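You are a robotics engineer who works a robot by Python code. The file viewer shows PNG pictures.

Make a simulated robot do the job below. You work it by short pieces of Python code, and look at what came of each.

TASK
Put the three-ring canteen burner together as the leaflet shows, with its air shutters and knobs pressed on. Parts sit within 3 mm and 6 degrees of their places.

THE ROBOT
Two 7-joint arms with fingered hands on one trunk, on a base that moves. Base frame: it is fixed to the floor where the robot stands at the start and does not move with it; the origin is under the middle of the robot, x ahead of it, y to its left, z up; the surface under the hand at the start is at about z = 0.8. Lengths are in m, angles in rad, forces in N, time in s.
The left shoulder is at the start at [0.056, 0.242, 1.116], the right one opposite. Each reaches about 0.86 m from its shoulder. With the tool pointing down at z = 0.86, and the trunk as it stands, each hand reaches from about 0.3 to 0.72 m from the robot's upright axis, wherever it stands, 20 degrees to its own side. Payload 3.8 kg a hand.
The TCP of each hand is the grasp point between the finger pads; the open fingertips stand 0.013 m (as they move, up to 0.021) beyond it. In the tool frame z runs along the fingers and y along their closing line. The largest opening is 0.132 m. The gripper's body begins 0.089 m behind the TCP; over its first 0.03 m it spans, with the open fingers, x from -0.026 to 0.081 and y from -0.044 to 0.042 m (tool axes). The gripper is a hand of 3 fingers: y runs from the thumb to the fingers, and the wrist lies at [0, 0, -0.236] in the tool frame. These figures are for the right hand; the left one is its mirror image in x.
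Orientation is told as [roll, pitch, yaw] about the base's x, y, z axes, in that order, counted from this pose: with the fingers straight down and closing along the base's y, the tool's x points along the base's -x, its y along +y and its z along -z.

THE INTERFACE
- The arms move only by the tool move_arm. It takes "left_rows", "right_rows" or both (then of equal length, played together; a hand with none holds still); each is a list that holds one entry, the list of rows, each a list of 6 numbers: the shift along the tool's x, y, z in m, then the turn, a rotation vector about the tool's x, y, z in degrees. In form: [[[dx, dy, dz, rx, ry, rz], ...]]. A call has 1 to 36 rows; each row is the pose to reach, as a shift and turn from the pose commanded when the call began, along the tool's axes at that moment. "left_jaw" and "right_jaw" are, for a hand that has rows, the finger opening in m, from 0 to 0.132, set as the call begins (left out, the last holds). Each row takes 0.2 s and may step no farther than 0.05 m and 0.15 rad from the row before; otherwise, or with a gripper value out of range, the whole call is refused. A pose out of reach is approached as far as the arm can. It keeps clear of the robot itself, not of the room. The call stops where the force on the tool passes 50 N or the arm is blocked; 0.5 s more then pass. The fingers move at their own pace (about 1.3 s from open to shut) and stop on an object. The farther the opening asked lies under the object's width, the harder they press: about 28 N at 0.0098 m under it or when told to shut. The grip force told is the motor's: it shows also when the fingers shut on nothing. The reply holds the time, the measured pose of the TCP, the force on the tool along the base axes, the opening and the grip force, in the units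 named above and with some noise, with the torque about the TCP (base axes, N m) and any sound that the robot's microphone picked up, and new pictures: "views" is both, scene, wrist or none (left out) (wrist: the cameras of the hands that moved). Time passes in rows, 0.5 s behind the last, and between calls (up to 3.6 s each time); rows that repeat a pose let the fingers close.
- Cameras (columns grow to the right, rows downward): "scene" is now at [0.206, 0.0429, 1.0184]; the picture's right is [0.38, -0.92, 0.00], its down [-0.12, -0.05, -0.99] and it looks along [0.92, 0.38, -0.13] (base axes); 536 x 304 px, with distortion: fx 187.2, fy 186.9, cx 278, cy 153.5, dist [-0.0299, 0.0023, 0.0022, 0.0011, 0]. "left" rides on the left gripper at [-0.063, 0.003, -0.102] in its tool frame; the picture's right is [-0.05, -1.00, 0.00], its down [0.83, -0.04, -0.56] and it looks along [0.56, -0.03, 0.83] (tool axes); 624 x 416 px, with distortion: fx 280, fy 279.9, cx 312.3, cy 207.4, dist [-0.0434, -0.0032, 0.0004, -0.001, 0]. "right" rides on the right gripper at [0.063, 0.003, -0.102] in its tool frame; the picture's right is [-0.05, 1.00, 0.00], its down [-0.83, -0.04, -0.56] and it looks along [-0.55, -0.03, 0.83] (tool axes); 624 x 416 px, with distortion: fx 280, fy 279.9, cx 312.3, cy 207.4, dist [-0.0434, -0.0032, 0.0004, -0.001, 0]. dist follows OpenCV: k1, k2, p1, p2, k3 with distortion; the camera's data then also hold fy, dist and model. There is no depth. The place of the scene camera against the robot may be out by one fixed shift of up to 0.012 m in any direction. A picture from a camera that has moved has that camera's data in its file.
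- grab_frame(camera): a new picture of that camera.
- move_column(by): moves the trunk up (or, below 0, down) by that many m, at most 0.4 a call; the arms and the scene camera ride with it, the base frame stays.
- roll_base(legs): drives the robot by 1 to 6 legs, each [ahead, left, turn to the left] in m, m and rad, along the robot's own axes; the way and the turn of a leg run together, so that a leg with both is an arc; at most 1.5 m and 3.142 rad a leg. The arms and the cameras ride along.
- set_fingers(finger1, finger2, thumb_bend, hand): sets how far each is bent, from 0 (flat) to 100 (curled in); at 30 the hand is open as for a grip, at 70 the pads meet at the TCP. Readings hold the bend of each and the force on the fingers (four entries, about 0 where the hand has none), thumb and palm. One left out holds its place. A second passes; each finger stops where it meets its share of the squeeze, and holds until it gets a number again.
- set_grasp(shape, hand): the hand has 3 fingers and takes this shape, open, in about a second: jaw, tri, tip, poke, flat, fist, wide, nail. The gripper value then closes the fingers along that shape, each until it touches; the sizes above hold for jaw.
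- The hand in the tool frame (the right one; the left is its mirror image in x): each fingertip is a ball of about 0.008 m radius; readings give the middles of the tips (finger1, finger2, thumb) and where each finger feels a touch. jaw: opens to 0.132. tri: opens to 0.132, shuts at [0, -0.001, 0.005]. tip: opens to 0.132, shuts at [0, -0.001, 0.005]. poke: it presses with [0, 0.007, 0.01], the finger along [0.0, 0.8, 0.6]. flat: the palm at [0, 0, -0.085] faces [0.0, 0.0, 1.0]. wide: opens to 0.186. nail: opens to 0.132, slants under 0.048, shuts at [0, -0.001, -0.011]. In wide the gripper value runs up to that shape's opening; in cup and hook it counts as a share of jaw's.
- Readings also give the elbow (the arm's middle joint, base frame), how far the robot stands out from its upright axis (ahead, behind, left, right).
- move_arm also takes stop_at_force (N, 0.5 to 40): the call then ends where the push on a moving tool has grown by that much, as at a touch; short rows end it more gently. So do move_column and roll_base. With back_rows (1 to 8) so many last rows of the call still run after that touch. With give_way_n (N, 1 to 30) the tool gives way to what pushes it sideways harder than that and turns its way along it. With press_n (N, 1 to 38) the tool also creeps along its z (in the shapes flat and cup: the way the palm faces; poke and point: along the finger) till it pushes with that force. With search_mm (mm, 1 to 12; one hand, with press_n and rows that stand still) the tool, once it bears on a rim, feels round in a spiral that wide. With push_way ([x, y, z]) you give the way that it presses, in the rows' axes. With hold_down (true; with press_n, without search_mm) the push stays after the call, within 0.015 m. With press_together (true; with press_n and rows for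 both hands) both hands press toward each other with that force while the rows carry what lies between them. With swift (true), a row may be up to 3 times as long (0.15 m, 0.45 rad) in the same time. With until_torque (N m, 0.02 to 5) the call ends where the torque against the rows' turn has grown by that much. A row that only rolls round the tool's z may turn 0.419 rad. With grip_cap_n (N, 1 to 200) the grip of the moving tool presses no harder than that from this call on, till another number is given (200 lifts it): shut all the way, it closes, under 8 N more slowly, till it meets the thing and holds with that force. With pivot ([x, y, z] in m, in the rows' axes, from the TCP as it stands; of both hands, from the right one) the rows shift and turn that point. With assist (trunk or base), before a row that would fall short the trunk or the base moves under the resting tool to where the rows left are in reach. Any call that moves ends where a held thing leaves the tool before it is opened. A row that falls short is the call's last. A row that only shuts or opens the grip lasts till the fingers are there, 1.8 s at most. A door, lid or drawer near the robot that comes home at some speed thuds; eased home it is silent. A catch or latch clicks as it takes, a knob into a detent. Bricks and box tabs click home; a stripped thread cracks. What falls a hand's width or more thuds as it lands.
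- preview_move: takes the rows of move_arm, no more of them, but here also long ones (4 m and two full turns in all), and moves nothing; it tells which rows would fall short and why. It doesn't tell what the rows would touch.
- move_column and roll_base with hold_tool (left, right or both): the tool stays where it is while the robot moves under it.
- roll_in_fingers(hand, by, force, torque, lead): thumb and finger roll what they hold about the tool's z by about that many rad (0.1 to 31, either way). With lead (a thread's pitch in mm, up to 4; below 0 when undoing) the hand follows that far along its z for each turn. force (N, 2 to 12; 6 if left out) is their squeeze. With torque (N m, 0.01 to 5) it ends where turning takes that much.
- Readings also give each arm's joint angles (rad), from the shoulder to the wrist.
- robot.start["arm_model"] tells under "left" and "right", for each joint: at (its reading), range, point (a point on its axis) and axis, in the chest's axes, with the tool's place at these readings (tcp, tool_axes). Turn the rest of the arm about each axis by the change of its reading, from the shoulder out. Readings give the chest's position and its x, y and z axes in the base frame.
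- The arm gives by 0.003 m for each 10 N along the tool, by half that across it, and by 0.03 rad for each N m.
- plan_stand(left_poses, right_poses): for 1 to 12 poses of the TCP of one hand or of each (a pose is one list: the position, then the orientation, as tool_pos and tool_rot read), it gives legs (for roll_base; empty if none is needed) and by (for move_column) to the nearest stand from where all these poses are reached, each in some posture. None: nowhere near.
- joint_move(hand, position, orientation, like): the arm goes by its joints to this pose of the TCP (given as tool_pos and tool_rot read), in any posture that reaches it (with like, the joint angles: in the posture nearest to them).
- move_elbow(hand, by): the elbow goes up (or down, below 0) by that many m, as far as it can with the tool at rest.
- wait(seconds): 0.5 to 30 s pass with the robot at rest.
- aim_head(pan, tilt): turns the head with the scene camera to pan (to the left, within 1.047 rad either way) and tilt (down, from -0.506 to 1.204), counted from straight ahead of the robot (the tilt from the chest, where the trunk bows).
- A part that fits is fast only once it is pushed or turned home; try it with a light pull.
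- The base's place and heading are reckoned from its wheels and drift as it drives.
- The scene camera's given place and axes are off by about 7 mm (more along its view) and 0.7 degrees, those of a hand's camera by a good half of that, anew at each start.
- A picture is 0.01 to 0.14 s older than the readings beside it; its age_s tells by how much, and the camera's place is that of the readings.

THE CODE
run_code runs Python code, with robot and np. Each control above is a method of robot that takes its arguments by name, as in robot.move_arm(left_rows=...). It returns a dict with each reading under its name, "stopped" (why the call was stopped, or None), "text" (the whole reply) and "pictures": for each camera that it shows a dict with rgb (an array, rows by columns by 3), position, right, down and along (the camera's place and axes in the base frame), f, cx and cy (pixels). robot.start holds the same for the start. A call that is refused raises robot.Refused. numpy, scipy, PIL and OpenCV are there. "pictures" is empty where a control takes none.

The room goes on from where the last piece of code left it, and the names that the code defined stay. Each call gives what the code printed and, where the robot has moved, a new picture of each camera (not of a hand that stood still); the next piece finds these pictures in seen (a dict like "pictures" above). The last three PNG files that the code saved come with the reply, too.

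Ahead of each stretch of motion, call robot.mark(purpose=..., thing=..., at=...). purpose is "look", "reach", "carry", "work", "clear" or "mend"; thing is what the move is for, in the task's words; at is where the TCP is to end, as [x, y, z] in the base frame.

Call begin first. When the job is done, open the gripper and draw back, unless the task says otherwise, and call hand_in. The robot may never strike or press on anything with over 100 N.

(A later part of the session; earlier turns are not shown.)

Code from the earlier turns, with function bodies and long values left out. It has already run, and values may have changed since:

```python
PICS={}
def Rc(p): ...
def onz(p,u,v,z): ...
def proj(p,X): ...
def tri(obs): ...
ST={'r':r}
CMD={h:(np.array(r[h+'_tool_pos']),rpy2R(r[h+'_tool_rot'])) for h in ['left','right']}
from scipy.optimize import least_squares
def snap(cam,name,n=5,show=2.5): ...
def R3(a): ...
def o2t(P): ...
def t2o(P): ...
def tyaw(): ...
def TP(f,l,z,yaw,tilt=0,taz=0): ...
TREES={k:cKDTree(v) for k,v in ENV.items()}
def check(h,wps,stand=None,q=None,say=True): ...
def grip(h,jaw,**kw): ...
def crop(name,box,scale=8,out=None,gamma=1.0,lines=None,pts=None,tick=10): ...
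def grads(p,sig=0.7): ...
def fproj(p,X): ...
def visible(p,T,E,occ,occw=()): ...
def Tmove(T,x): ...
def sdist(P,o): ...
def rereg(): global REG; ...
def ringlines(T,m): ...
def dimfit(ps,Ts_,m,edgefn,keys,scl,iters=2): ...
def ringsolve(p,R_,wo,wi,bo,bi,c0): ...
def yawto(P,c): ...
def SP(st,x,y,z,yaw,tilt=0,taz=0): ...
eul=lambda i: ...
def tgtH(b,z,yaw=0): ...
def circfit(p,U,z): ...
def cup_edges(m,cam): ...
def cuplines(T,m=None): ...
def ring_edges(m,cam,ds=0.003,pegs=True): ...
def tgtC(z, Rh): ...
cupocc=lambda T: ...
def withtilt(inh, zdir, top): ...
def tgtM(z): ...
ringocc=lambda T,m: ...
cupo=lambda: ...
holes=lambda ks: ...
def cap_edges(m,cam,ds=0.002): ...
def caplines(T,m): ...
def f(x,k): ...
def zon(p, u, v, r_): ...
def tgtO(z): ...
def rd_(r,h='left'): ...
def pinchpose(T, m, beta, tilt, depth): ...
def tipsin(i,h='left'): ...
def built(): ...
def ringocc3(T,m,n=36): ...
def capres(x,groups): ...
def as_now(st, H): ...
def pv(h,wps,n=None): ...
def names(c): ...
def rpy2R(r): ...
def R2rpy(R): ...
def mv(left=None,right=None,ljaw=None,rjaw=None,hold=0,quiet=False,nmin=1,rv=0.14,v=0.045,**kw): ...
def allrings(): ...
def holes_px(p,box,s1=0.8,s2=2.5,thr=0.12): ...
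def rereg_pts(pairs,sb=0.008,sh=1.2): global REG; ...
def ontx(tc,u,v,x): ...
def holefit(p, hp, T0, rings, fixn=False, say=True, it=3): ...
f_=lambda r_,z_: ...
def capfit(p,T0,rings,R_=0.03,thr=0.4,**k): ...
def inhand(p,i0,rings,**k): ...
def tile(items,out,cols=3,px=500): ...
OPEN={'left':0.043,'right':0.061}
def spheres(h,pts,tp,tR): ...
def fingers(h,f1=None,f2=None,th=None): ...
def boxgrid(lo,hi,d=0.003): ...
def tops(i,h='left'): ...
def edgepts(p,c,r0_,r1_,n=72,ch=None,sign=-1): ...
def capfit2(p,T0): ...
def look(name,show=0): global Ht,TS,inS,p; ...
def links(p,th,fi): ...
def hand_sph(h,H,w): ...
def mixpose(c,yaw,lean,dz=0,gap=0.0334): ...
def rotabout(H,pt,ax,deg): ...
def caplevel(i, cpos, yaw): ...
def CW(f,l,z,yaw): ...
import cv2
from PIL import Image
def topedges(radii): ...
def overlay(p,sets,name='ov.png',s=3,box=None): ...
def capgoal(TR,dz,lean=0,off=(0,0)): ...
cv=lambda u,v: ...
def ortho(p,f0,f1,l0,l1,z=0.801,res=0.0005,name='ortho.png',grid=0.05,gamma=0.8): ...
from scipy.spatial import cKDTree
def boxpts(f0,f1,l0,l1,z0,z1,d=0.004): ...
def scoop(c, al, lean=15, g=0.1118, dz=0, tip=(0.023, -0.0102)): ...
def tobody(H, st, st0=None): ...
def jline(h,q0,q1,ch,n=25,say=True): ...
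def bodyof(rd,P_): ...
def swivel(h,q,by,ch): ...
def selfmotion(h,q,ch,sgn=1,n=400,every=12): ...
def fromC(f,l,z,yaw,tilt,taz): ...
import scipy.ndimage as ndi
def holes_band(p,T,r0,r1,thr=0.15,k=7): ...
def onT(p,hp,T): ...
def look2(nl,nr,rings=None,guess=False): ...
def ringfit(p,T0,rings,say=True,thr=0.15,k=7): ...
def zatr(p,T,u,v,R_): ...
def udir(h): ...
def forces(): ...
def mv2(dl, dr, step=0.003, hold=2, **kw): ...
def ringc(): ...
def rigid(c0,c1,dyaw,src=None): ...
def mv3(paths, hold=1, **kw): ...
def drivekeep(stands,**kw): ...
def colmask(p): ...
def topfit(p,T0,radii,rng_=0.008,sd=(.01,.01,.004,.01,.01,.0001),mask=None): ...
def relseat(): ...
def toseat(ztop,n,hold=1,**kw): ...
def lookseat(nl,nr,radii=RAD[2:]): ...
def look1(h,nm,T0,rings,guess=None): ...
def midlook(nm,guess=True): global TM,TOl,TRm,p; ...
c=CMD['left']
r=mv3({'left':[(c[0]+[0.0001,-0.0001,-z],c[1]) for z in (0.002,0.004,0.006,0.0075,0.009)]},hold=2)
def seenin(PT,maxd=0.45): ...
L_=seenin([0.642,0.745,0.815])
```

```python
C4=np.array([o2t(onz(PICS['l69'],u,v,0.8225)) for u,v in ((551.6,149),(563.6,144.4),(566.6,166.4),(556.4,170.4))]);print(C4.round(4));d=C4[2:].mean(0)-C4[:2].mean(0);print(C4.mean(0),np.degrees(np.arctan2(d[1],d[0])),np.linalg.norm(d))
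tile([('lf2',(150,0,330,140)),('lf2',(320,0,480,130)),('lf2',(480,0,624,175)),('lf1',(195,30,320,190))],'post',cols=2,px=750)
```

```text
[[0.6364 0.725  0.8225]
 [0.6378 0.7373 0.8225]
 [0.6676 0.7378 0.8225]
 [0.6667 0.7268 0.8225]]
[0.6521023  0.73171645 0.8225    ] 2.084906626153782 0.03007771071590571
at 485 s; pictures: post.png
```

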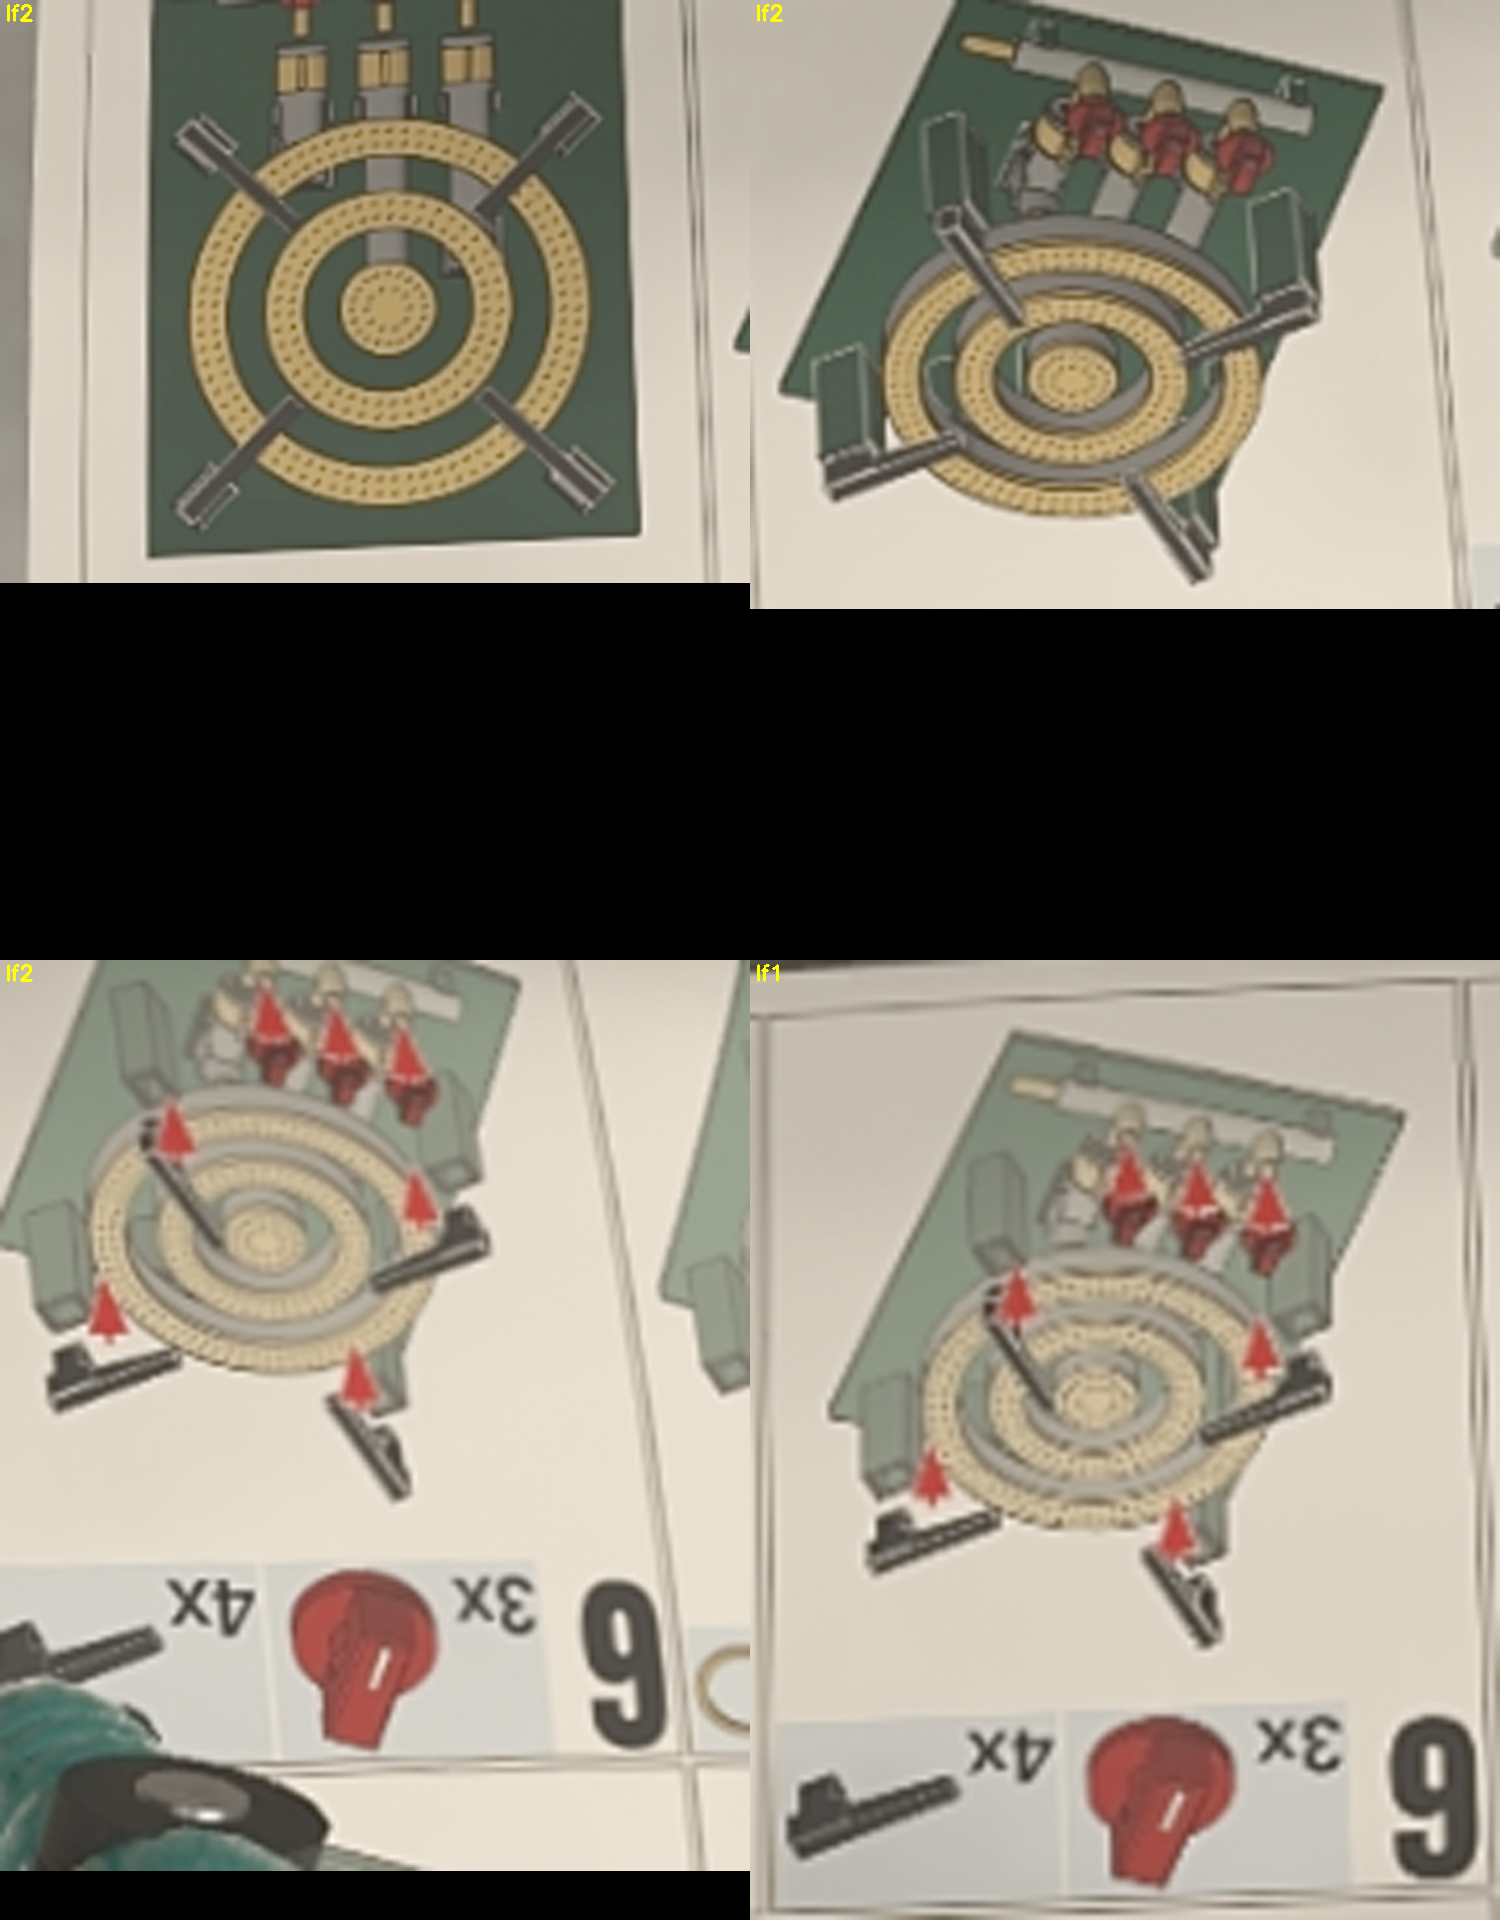

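```python
OPEN['left']=0.04
WK=[TP(0.575,0.351,0.93,0),TP(0.62,0.58,0.94,2),TP(0.648,0.733,0.85,2)]
check('left',WK);check('left',WK+[TP(0.65,0.735,0.82,2)]);print(pv('left',WK+[TP(0.65,0.735,0.82,2)],16)['text'][:300])
robot.mark(purpose='clear',thing='middle cap',at=list(map(float,t2o([0.575,0.351,0.93]))))
r=grip('left',0.130)
c=CMD['left'];r=mv3({'left':[(c[0]+[0,0,z],c[1]) for z in (0.005,0.014,0.028)]},hold=0)
midlook('l146',guess=False)
```

```text
left err max 0.0040/0.005 end 0.0040 q [ 1.38  0.72 -1.75  0.11 -1.    1.36 -1.92] elbowT [0.38  0.597 1.133] {'leftwall': (0.048, 'f-2')}
left err max 0.0127/0.010 end 0.0127 q [ 1.35  0.79 -1.74  0.28 -1.02  1.26 -1.85] elbowT [0.37  0.618 1.131] {'leftwall': (0.046, 'f-2')}
left hand would fall short: row 15, 16 (row 15: the arm is stretched; short by 0.003 m and 0.0 rad; the last pose is in reach with the trunk moved by -0.1 m; with assist the robot looks for a place from which the rows are in reach)
left fingertips at the last pose, as now bent (base frame): [[0.487,
t 487.0 stopped: None | base [0.0171, 0.25, 0.209] chest [0.0005, 0.2466, 1.1842]
left pos [0.489, 0.4602, 0.8997] rot [-0.2 -0.1 11.1] F [-0.3, -0.2, -1.0] M [0.01, -0.01, 0.0] w 0.131 g 0.0 q [1.833, 0.719, -1.876, 1.456, -1.234, 1.087, -0.614] elb [0.2767, 0.6276, 1.2642]
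  >> left_mean force: [-0.14, -0.07, -1.19]
  >> right_mean force: [-0.02, -0.01, -0.04]
  >> left joints allow a turn about the tool's z of: [2.443, -4.014]
  tips [[-0.0121, 0.0725, 0.0058], [0.0122, 0.0735, 0.0062], [0.0003, -0.0742, 0.0054]] ff [0.1, 0.1, 0.0, 0.0, 0.3, 0.0] bend [31.0, 31.0, 30.0]
t 488.6 stopped None
  left [0.574  0.3486 0.9236] [-0.2 -0.1 11.1] err [-0.0003 -0.0019 -0.0008] ff [0.1, 0.0, 0.1, 0.1, 0.0, 0.1] elb [0.391 0.556 1.276]
holefit n 86 of 86 rms px 0.100
left [0.5749 0.3492 0.8978] [-0.0022 -0.001   1.    ] in hand [0.0007 0.0013 0.0249] [ 2.0e-04 -4.3e-03 -1.0e+00] tips(r,z) [[0.0725, 0.0188], [0.0732, 0.0184], [0.0762, 0.0213]] [[-0.0121, 0.0725, 0.0058], [0.0122, 0.0735, 0.0062], [-0.0004, -0.075, 0.004]]
holefit n 94 of 94 rms px 0.107
good holes 30
mid - outer [ 0.     -0.0006  0.0002] mid - small [0.0001 0.     0.0014] tilt [-0.0009 -0.     -0.    ]
at 489 s; pictures: scene, left
```

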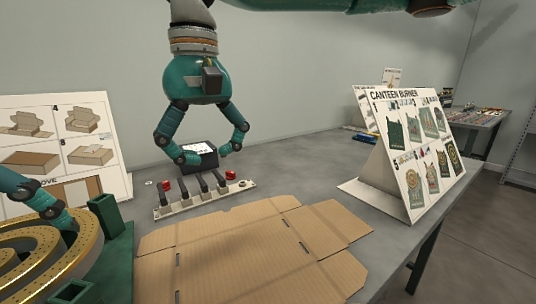

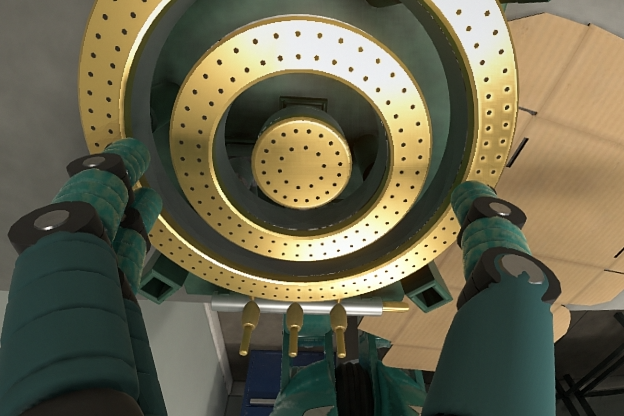

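```python
ps=snap('scene','s15',n=3,show=0);print(bodyof(ST['r'],ps['position']).round(3))
pr=snap('right','r57',n=5,show=0)
crop('r57',(210,205,410,335),scale=7,out='post',gamma=0.7)
crop('s15',(140,155,270,230),scale=10,out='post2',gamma=0.7)
```

```text
[ 0.197 -0.067  1.078]
at 489 s; pictures: post.png, post2.png
```

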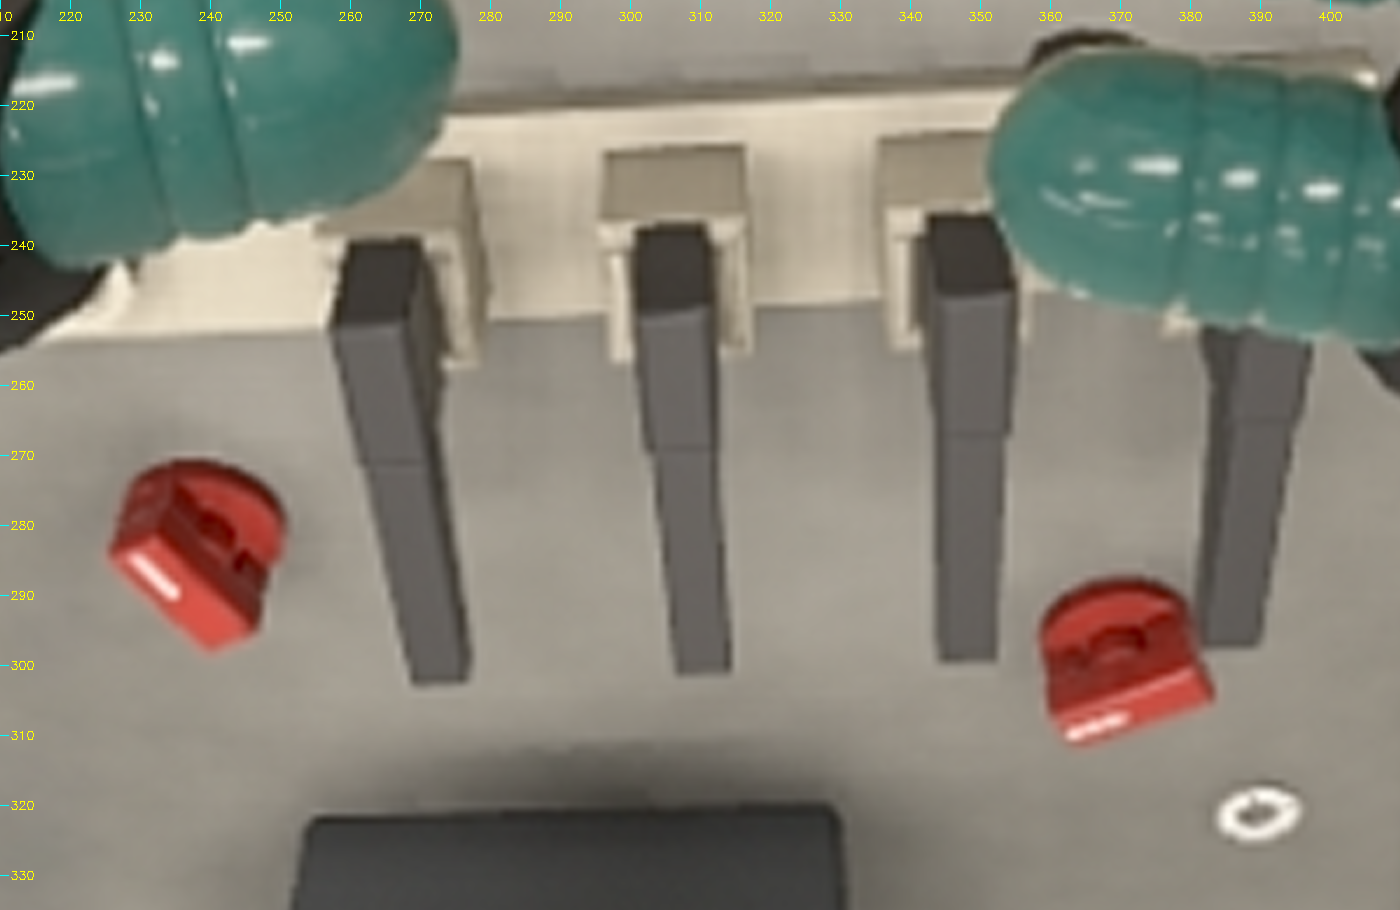

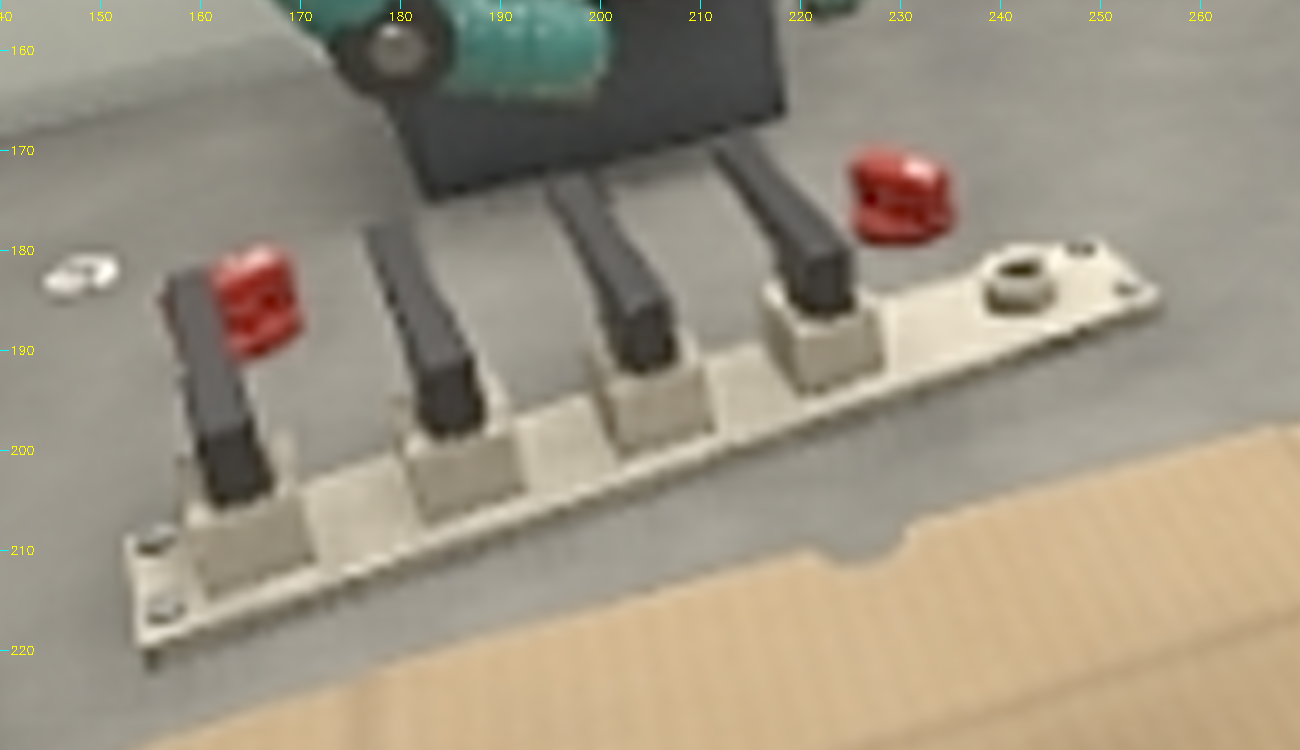

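```python
s_=312/800
for nm,a,b in (('back L',(143,416),(172,370)),('back R',(187,413),(192,370)),('junc L',(92,314),(137,308)),('junc R',(138,309),(152,304)),('tip R',(40,66),(83,167)),('blk bottom back R',(217,386),(226,360)),('blk bottom front R',(178,284),(193,292))):
    try: print(nm,tri([(PICS['l133'],a[0]*s_-.3,a[1]*s_-.3),(PICS['r51'],b[0]*s_-.3,b[1]*s_-.3)]))
    except Exception as e: print(e);break
```

```text
back L (array([0.66342012, 0.17425354, 0.8460382 ]), [array([0.4, 2.2]), array([-0.1, -1.4])])
back R (array([0.66459428, 0.16405766, 0.84458267]), [array([0.4, 2.1]), array([-0.1, -1.4])])
junc L (array([0.69104519, 0.17966641, 0.84659639]), [array([0.8, 2.9]), array([-0.4, -1.8])])
junc R (array([0.69422522, 0.1685754 , 0.84744065]), [array([0.6, 2.3]), array([-0.3, -1.5])])
tip R (array([0.74701055, 0.17791001, 0.84803031]), [array([1.3, 3.9]), array([-0.9, -2.2])])
blk bottom back R (array([0.66498396, 0.1618039 , 0.82934749]), [array([0.7, 3.6]), array([-0.3, -2.4])])
blk bottom front R (array([0.69518389, 0.16603522, 0.8303285 ]), [array([0.8, 3.3]), array([-0.5, -2.1])])
at 489 s; pictures: none, as the robot has not moved
```

```python
def c2p(x,y,box=(210,205),s=7): return (box[0]+(x+.5)/s-.5,box[1]+(y+.5)/s-.5)
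def T_(x,y,z,p_=None,**k): return o2t(onz(p_ or pr,*c2p(x,y,**k),z))
for nm,pts in (('S1',[(331,322),(403,318),(360,465),(425,462),(412,685),(470,682)]),('S2',[(636,314),(712,306),(648,452),(716,449),(676,676),(732,673)]),('S3',[(934,296),(1010,291),(935,436),(1005,433),(938,662),(997,660)]),('S4',[(1235,421),(1300,419),(1204,647),(1260,646)])):
    print(nm,np.array([T_(x,y,0.847)[:2] for x,y in pts]).round(4).tolist())
for nm,pts in (('B',[(155,527),(110,548),(212,654),(259,630)]),('A',[(1052,712),(1070,747),(1215,700),(1198,668)])):
    C4=np.array([T_(x,y,0.8205)[:2] for x,y in pts]);d=C4[:2].mean(0)-C4[2:].mean(0);print(nm,C4.mean(0).round(4),'mark az',np.degrees(np.arctan2(d[1],d[0])).round(1),np.linalg.norm(d).round(4),np.linalg.norm(C4[0]-C4[1]).round(4))
print('box',T_(305,818,0.799),T_(838,803,0.799),'washer',T_(1259,812,0.801))
```

```text
S1 [[0.6938, 0.0271], [0.6936, 0.038], [0.7241, 0.0267], [0.7241, 0.0371], [0.7787, 0.0272], [0.7785, 0.0374]]
S2 [[0.695, 0.0726], [0.6941, 0.084], [0.724, 0.0723], [0.7241, 0.083], [0.7792, 0.0731], [0.779, 0.0829]]
S3 [[0.6942, 0.117], [0.694, 0.1282], [0.7235, 0.1174], [0.7236, 0.1284], [0.7786, 0.1185], [0.7788, 0.1287]]
S4 [[0.7234, 0.1645], [0.7237, 0.1747], [0.7781, 0.1645], [0.7786, 0.1742]]
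B [ 0.7829 -0.0192] mark az -156.4 0.0329 0.0108
A [0.8296 0.1607] mark az -66.6 0.0306 0.0123
box [ 0.88584889 -0.01805048  0.799     ] [0.88815541 0.10226821 0.799     ] washer [0.89632071 0.19746516 0.801     ]
at 489 s; pictures: none, as the robot has not moved
```

```python
for k in ('labelbox','knobA','washer'): TREES[k]=cKDTree(TREES[k].data+[-0.001,0.013,0])
SUPL={1:0.0322,2:0.078,3:0.1228,4:0.1695}
def setrack(left):
    TREES['rack']=cKDTree(np.vstack([boxpts(0.685,0.732,-0.06,0.205,0.801,0.807)]+[boxpts(0.69,0.728,l_-0.012,l_+0.012,0.807,0.829) for l_ in SUPL.values()]+[boxpts(0.694,0.779,SUPL[i]-0.006,SUPL[i]+0.006,0.835,0.849,0.003) for i in left]))
setrack([1,2,3,4]);OPEN['left']=0.03
WK=[TP(0.59,0.42,0.945,0),TP(0.63,0.62,0.92,2,6,2),TP(0.648,0.733,0.852,2,8,2)+(0.025,)]
check('left',WK+[TP(0.65,0.735,0.82,2,8,2)]);print(pv('left',WK+[TP(0.65,0.735,0.82,2,8,2)],16)['text'][:100])
robot.mark(purpose='reach',thing='left knob',at=list(map(float,t2o([0.65,0.733,0.82]))))
r=mv(left=WK,ljaw=0.028)
p=snap('left','l147',n=3,show=0);print(r['left_fingertips'])
crop('l147',(250,110,380,240),scale=8,out='post')
```

```text
left err max 0.0000/0.000 end 0.0000 q [ 1.38  0.99 -1.78  0.68 -1.06  1.01 -1.69] elbowT [0.346 0.668 1.163] {'leftwall': (0.049, 'f-2')}
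every row is in reach
left fingertips at the last pose, as now bent (base frame): [[0.486, 0.926, 0.
t 491.9 stopped: None | base [0.0171, 0.25, 0.209] chest [0.0002, 0.2459, 1.183]
left pos [0.4867, 0.8513, 0.8538] rot [-0.1 -8.1 12.9] F [1.4, 0.2, -0.2] M [0.0, 0.01, -0.01] w 0.0287 g 0.0 q [1.442, 1.068, -1.768, 0.792, -1.103, 1.044, -1.632] elb [0.1918, 0.7405, 1.1856]
  >> left joints allow a turn about the tool's z of: [1.396, -4.887]
  T [0.6467 0.7338 0.8538] err [-0.0015  0.0005  0.0018] elbowT [0.336 0.682 1.186] ff [0.0, 0.1, 0.0, 0.0, 0.0, 0.0]
[[-0.0111, 0.0216, 0.0055], [0.0122, 0.0224, 0.0052], [-0.0003, -0.0226, 0.004]]
at 492 s; pictures: scene, left, post.png
```

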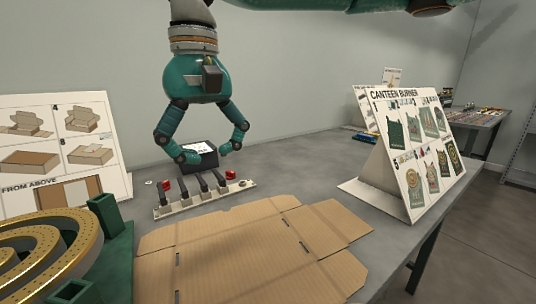

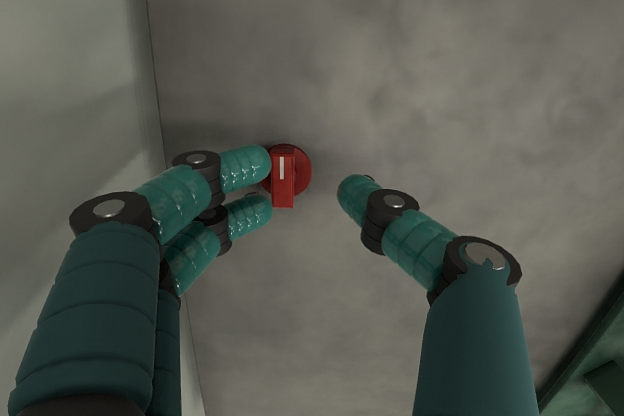

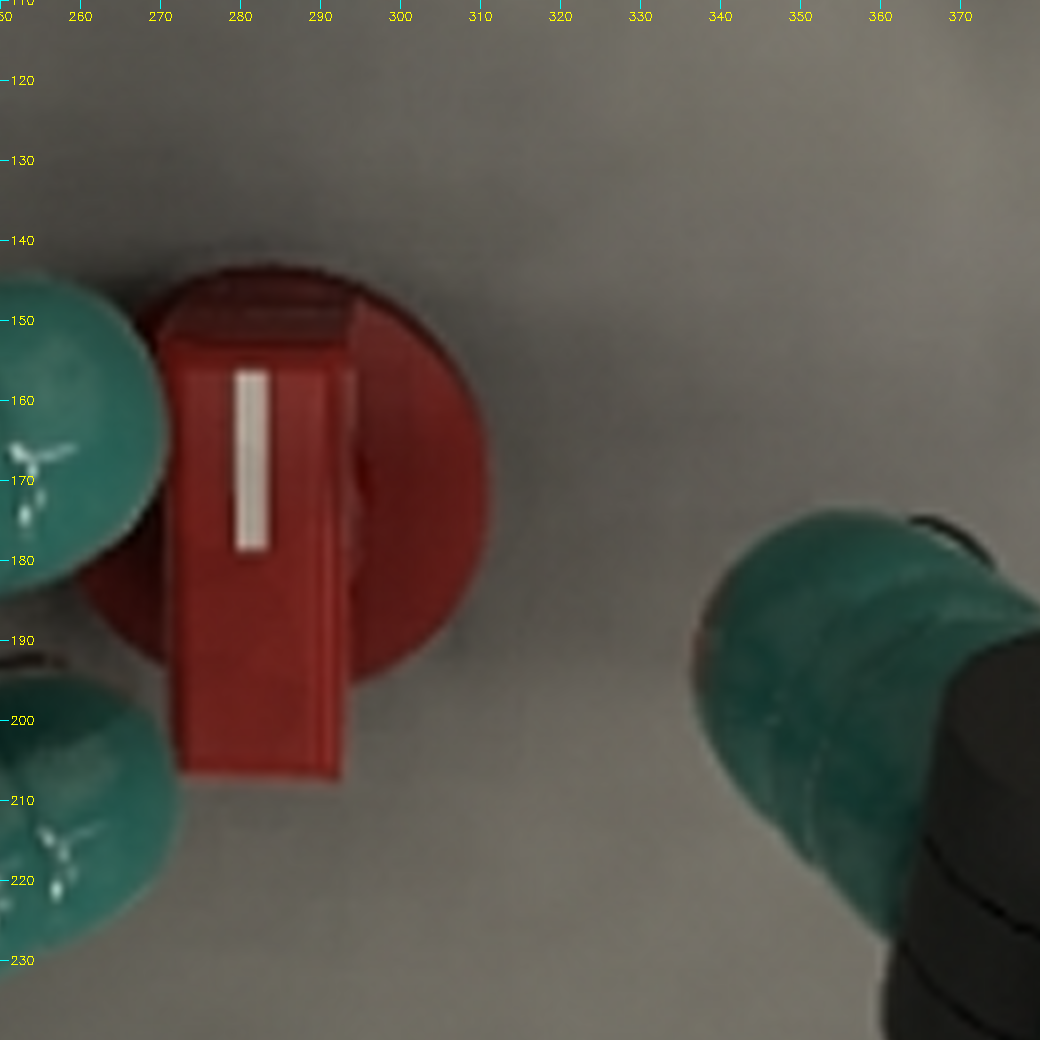

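```python
tile([('l116',(105,10,255,160)),('l118',(95,0,235,140)),('l106',(0,0,312,312)),('r51',(60,15,130,85))],'post',cols=2,px=700)
```

```text
at 492 s; pictures: post.png
```

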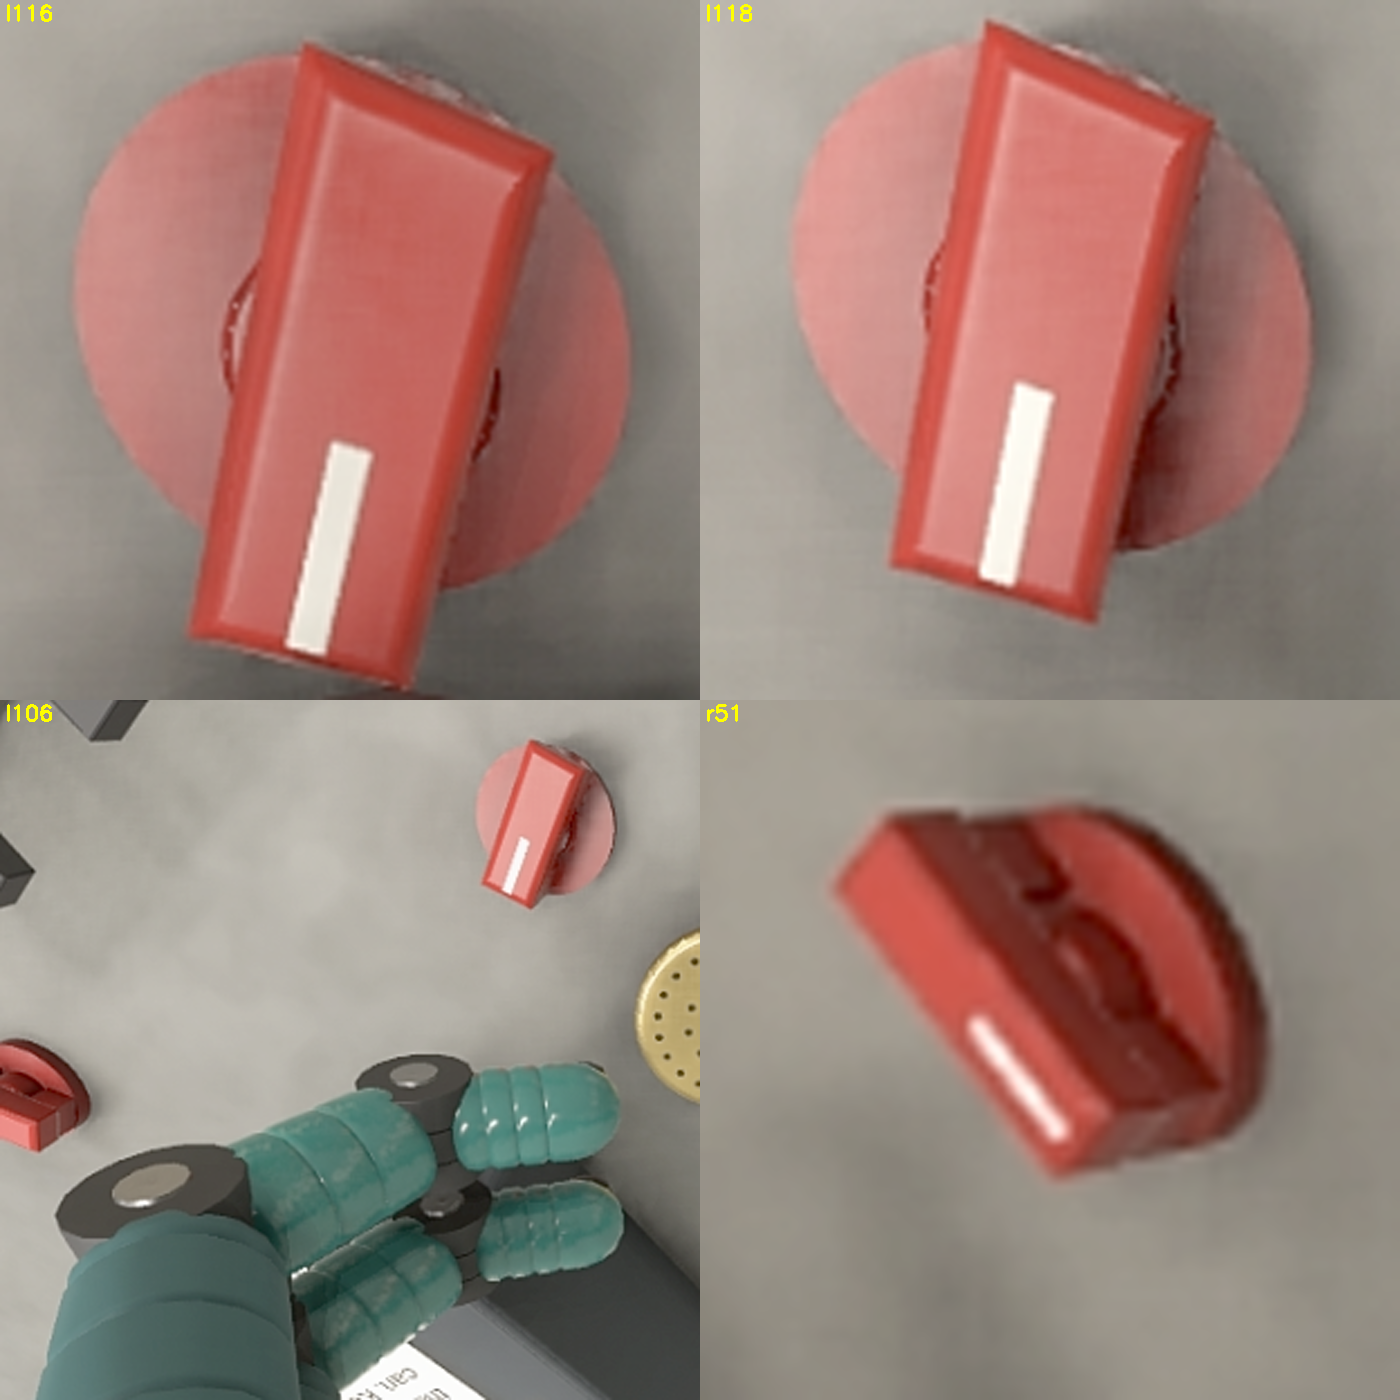

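```python
from scipy.ndimage import map_coordinates
KN=dict(a=0.016,b=0.0058,H=0.0215,c=0.0014,R=0.016,hs=0.004,m0=0.0035,m1=0.0148,mw=0.001)
def segn(A_,B_,n):
    A_,B_=np.array(A_,float),np.array(B_,float);t=(np.arange(n)+0.5)/n;d=(B_-A_)/np.linalg.norm(B_-A_);return np.c_[A_+np.outer(t,B_-A_),np.tile(d,(n,1))]
def ringn(c,r_,n):
    a=np.arange(n)*2*np.pi/n;return np.c_[c[0]+r_*np.cos(a),c[1]+r_*np.sin(a),np.full(n,c[2]),-np.sin(a),np.cos(a),np.zeros(n)]
def rectn(x0,x1,b,z,nx,ny): return np.vstack([segn([x0,-b,z],[x1,-b,z],nx),segn([x0,b,z],[x1,b,z],nx),segn([x0,-b,z],[x0,b,z],ny),segn([x1,-b,z],[x1,b,z],ny)])
def knob_edges(m,cam=None):
    E=[rectn(-m['a'],m['a'],m['b'],m['H']-m['c'],16,8),rectn(m['m0'],m['m1'],m['mw'],m['H']+0.0002,8,2),rectn(m['m0'],m['m1'],m['mw'],m['H']+0.0002,8,2),ringn([0,0,m['hs']],m['R'],48),ringn([0,0,0],m['R'],48)]
    E+=[segn([sx*m['a'],sy*m['b'],0.013],[sx*m['a'],sy*m['b'],m['H']-m['c']],3) for sx in(-1,1) for sy in(-1,1)]
    return np.vstack(E),[('box',np.zeros(2),0,m['a']-0.0001,m['b']-0.0001,m['hs'],m['H']-m['c']),('cyl',np.zeros(2),m['R'],0,m['hs']-0.0001)]
def tealmask(p):
    g=ndi.gaussian_filter(p['rgb'].astype(float),(0.7,0.7,0));return ndi.binary_dilation(ndi.binary_fill_holes(ndi.binary_closing(((g[...,1]-g[...,0])/(g[...,1]+g[...,0]+20)>0.16)&(g[...,2]>0.85*g[...,1]),iterations=2)),iterations=2)
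def edgemeas(p,T,E,occ,w=2.5,occw=(),mask=None,gmin=0.025):
    if 'G' not in p: p['G']=grads(p,0.7);p['teal']=tealmask(p)
    idx=visible(p,T,E,occ,occw);X=E[idx,:3]@T[1].T+T[0];uv=fproj(p,X);t=fproj(p,X+0.0005*E[idx,3:]@T[1].T)-uv;t/=np.linalg.norm(t,axis=1,keepdims=True)+1e-12;nn=np.c_[-t[:,1],t[:,0]]
    s=np.arange(-w,w+0.01,0.125);U=uv[:,None]+nn[:,None]*s[None,:,None];g=0
    for c in range(3):
        g=g+(map_coordinates(p['G'][0][...,c],[U[...,1],U[...,0]],order=3,prefilter=False)*nn[:,:1]+map_coordinates(p['G'][1][...,c],[U[...,1],U[...,0]],order=3,prefilter=False)*nn[:,1:])**2
    g=np.sqrt(g/3);pk=(g[:,1:-1]>=g[:,:-2])&(g[:,1:-1]>=g[:,2:]);sc=np.where(pk,g[:,1:-1]/(g[:,1:-1]+0.08)*np.exp(-0.5*(s[1:-1]/(0.8*w))**2),0);k=sc.argmax(1)+1;gm=g[np.arange(len(k)),k];tg=uv+nn*s[k][:,None]
    ui=np.clip(np.round(tg).astype(int),0,[p['rgb'].shape[1]-1,p['rgb'].shape[0]-1]);ok=(sc.max(1)>0)&(gm>gmin)&~(p['teal'] if mask is None else mask)[ui[:,1],ui[:,0]]
    return idx[ok],tg[ok],nn[ok],np.sqrt(gm[ok]/(gm[ok]+0.08))
def icp(ps,Ts,edgefn,m,free=(),sd=(.01,.01,.001,.003,.003,.1),ws=(4,2.5,1.5,1.2),occw=(),say=True,same=False):
    m=dict(m);sd=np.array(sd);Ts=list(Ts);T00=list(Ts);nT=1 if same else len(ps);x=np.zeros(6*nT+len(free));m0=dict(m)
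    def unpack(x):
        mm=dict(m0);mm.update({k:m0[k]+x[6*nT+i] for i,k in enumerate(free)});return mm,[Tmove(T00[i],x[(0 if same else 6*i):(6 if same else 6*i+6)]) for i in range(len(ps))]
    for w in ws:
        m,Ts=unpack(x);cams=[T[1].T@(p_['position']-T[0]) for p_,T in zip(ps,Ts)];M=[edgemeas(p_,T,*edgefn(m,cm),w=w,occw=occw) for p_,T,cm in zip(ps,Ts,cams)]
        def res(x):
            mm,TT=unpack(x);o=[]
            for p_,T,cm,(idx,tg,nn,wt) in zip(ps,TT,cams,M):
                e=((fproj(p_,edgefn(mm,cm)[0][idx,:3]@T[1].T+T[0])-tg)*nn).sum(1)*wt;o.append(np.sign(e)*np.sqrt(np.log1p((e/(0.2*w))**2))*0.2*w)
            return np.r_[np.concatenate(o),0.6*x[:6*nT]/np.tile(sd,nT),0.3*x[6*nT:]/0.002]
        s=least_squares(res,x,x_scale=np.r_[np.tile([.001]*3+[.02]*3,nT),[.001]*len(free)]);x=s.x
    m,Ts=unpack(x);N=sum(len(a[0]) for a in M)
    if say: print('icp n',N,'rms %.3f'%np.sqrt(np.mean(s.fun[:N]**2)),'shift',(x[:3]*1000).round(1),np.degrees(x[3:6]).round(1))
    icp.pts=[edgefn(m,cm)[0][a[0],:3]@T[1].T+T[0] for T,cm,a in zip(Ts,cams,M)];icp.jac=s.jac
    return m,Ts
def knobinit(p,pm,pe,z):
    # pm: pixel of the middle of the fin's mark end, pe: of its other end; z: table height
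    A_,B_=onz(p,*pm,z+KN['H']-KN['c']),onz(p,*pe,z+KN['H']-KN['c']);d=A_-B_;return (np.r_[((A_+B_)/2)[:2],z],R3(np.arctan2(d[1],d[0])))
ks=['l116','l118','l106','r51','l147'];pp=[PICS[k] for k in ks];f=lambda x,y,x0,y0,s:(x0+x/s-.4,y0+y/s-.4)
T0s=[knobinit(pp[0],f(300,663,105,10,4.667),f(428,98,105,10,4.667),0.801),knobinit(pp[1],f(295,595,95,0,5),f(400,70,95,0,5),0.801),knobinit(pp[2],f(508,195,0,0,2.244),f(558,55,0,0,2.244),0.801),knobinit(pp[3],f(385,440,60,15,10),f(163,150,60,15,10),0.799),knobinit(pp[4],(282.5,153.5),(282.5,207),0.801)]
m_,Ts=icp(pp,T0s,knob_edges,KN,free=('a','b','H','R','hs','m0','m1','mw'),sd=(.01,.01,.0007,.003,.003,.1),ws=(5,3,2,1.5,1.2));print({k:round(v,5) for k,v in m_.items()})
def ovtile(pp,pts,name='post.png',px=500,pad=12):
    ims=[]
    for p_,P_ in zip(pp,pts):
        U=proj(p_,P_);c=(U.min(0)+U.max(0))/2;h=(U.max(0)-U.min(0)).max()/2+pad;s=px/(2*h);M=np.array([[s,0,-(c[0]-h)*s],[0,s,-(c[1]-h)*s]])
        im=cv2.warpAffine((255*(p_['rgb']/255.)**0.7).astype(np.uint8),M,(px,px),flags=cv2.INTER_CUBIC)
        for u in U@M[:,:2].T+M[:,2]: cv2.circle(im,(int(round(u[0])),int(round(u[1]))),2,(0,0,255),-1)
        ims.append(im)
    while len(ims)%min(3,len(pp)): ims.append(np.zeros_like(ims[0]))
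    n=min(3,len(pp));Image.fromarray(np.vstack([np.hstack(ims[i:i+n]) for i in range(0,len(ims),n)])).save(name)
ovtile(pp,icp.pts);print([o2t(T[0]).round(4) for T in Ts])
```

```text
icp n 826 rms 0.180 shift [0.7 0.2 1.5] [-0.  -0.  -0.3]
{'a': np.float64(0.01605), 'b': np.float64(0.00618), 'H': np.float64(0.01676), 'c': 0.0014, 'R': np.float64(0.0166), 'hs': np.float64(7e-05), 'm0': np.float64(0.00206), 'm1': np.float64(0.01466), 'mw': np.float64(0.00106)}
[array([0.8288, 0.1509, 0.8025]), array([0.8295, 0.1507, 0.8012]), array([0.8285, 0.1498, 0.8001]), array([ 0.7802, -0.0176,  0.7989]), array([0.6395, 0.746 , 0.8011])]
at 492 s; pictures: post.png
```

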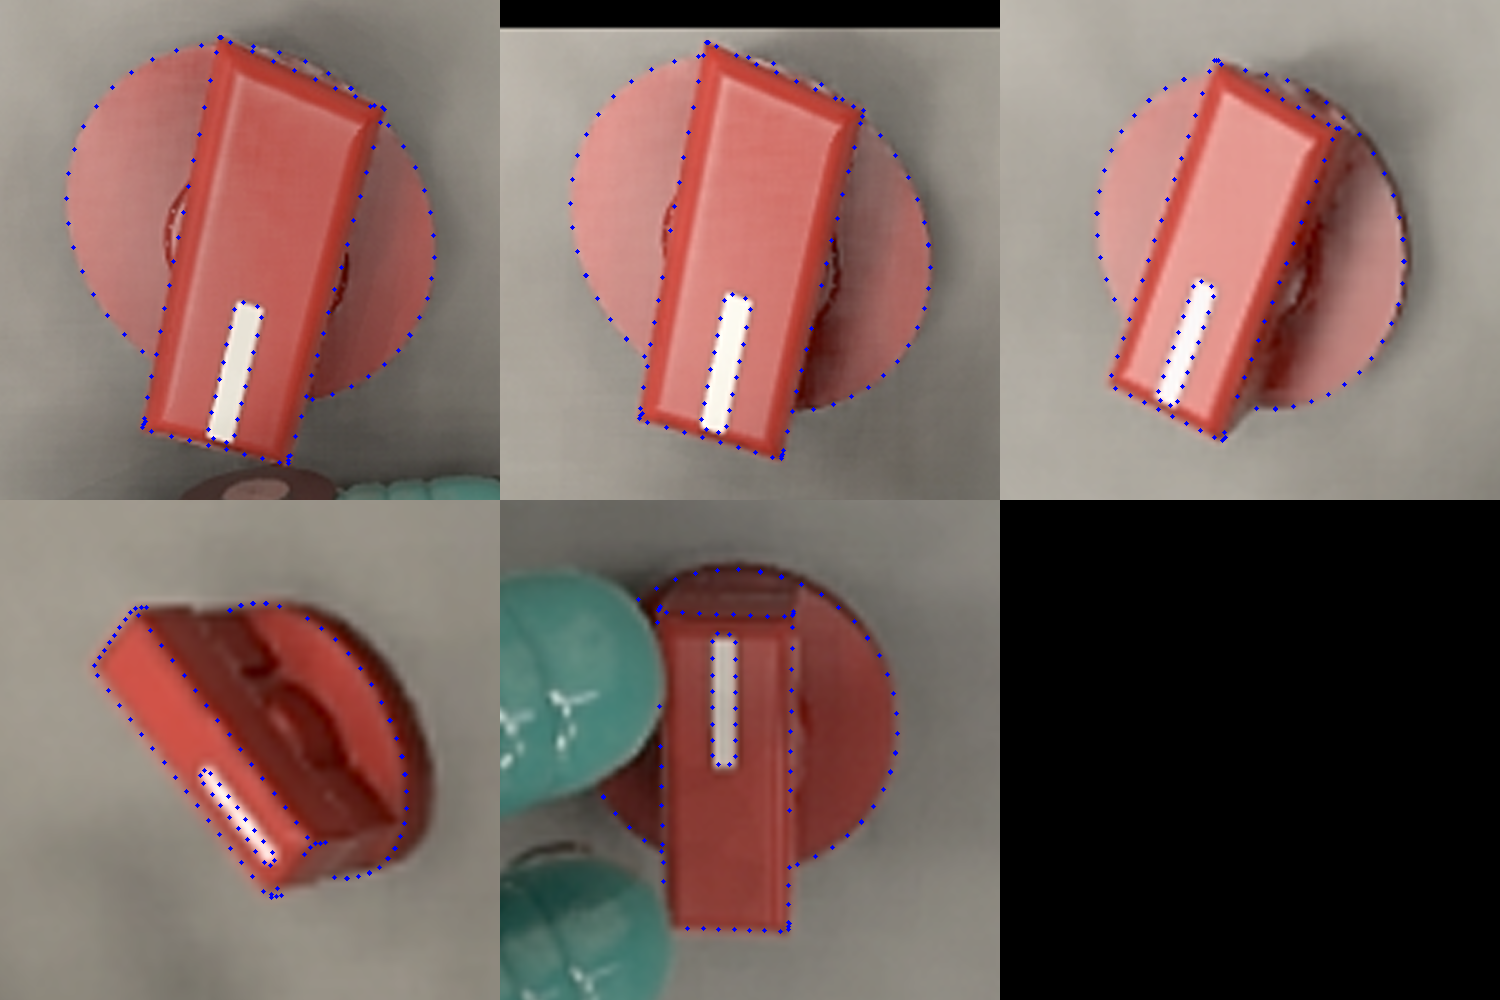

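```python
KN=dict(a=0.0155,b=0.006,H=0.020,c=0.0014,R=0.016,hs=0.004,m0=0.002,m1=0.0141,mw=0.001)
T0s=[knobinit(pp[0],f(300,663,105,10,4.667),f(428,98,105,10,4.667),0.801),knobinit(pp[1],f(295,595,95,0,5),f(400,70,95,0,5),0.801),knobinit(pp[2],f(508,195,0,0,2.244),f(558,55,0,0,2.244),0.801),knobinit(pp[3],f(385,440,60,15,10),f(163,150,60,15,10),0.799),knobinit(pp[4],(282.5,153.5),(282.5,207),0.801)]
KN,Ts=icp(pp,T0s,knob_edges,KN,free=('a','b','H','R','m0','m1','mw'),sd=(.01,.01,.0007,.003,.003,.1),ws=(3,2,1.5,1.2));print({k:round(float(v),5) for k,v in KN.items()})
ovtile(pp,icp.pts);print([o2t(T[0]).round(4) for T in Ts]);TK=Ts[-1];print(np.degrees(np.arctan2(TK[1][1,0],TK[1][0,0]))-tyaw())
```

```text
icp n 752 rms 0.183 shift [-0.3  0.2  0.4] [ 0.  -0.  -0.3]
{'a': 0.01555, 'b': 0.00597, 'H': 0.02055, 'c': 0.0014, 'R': 0.01613, 'hs': 0.004, 'm0': 0.00197, 'm1': 0.01418, 'mw': 0.00103}
[array([0.8285, 0.1514, 0.8014]), array([0.8294, 0.1512, 0.8007]), array([0.8289, 0.151 , 0.8008]), array([ 0.7801, -0.0226,  0.7992]), array([0.6406, 0.7457, 0.8009])]
2.662115404727059
at 492 s; pictures: post.png
```

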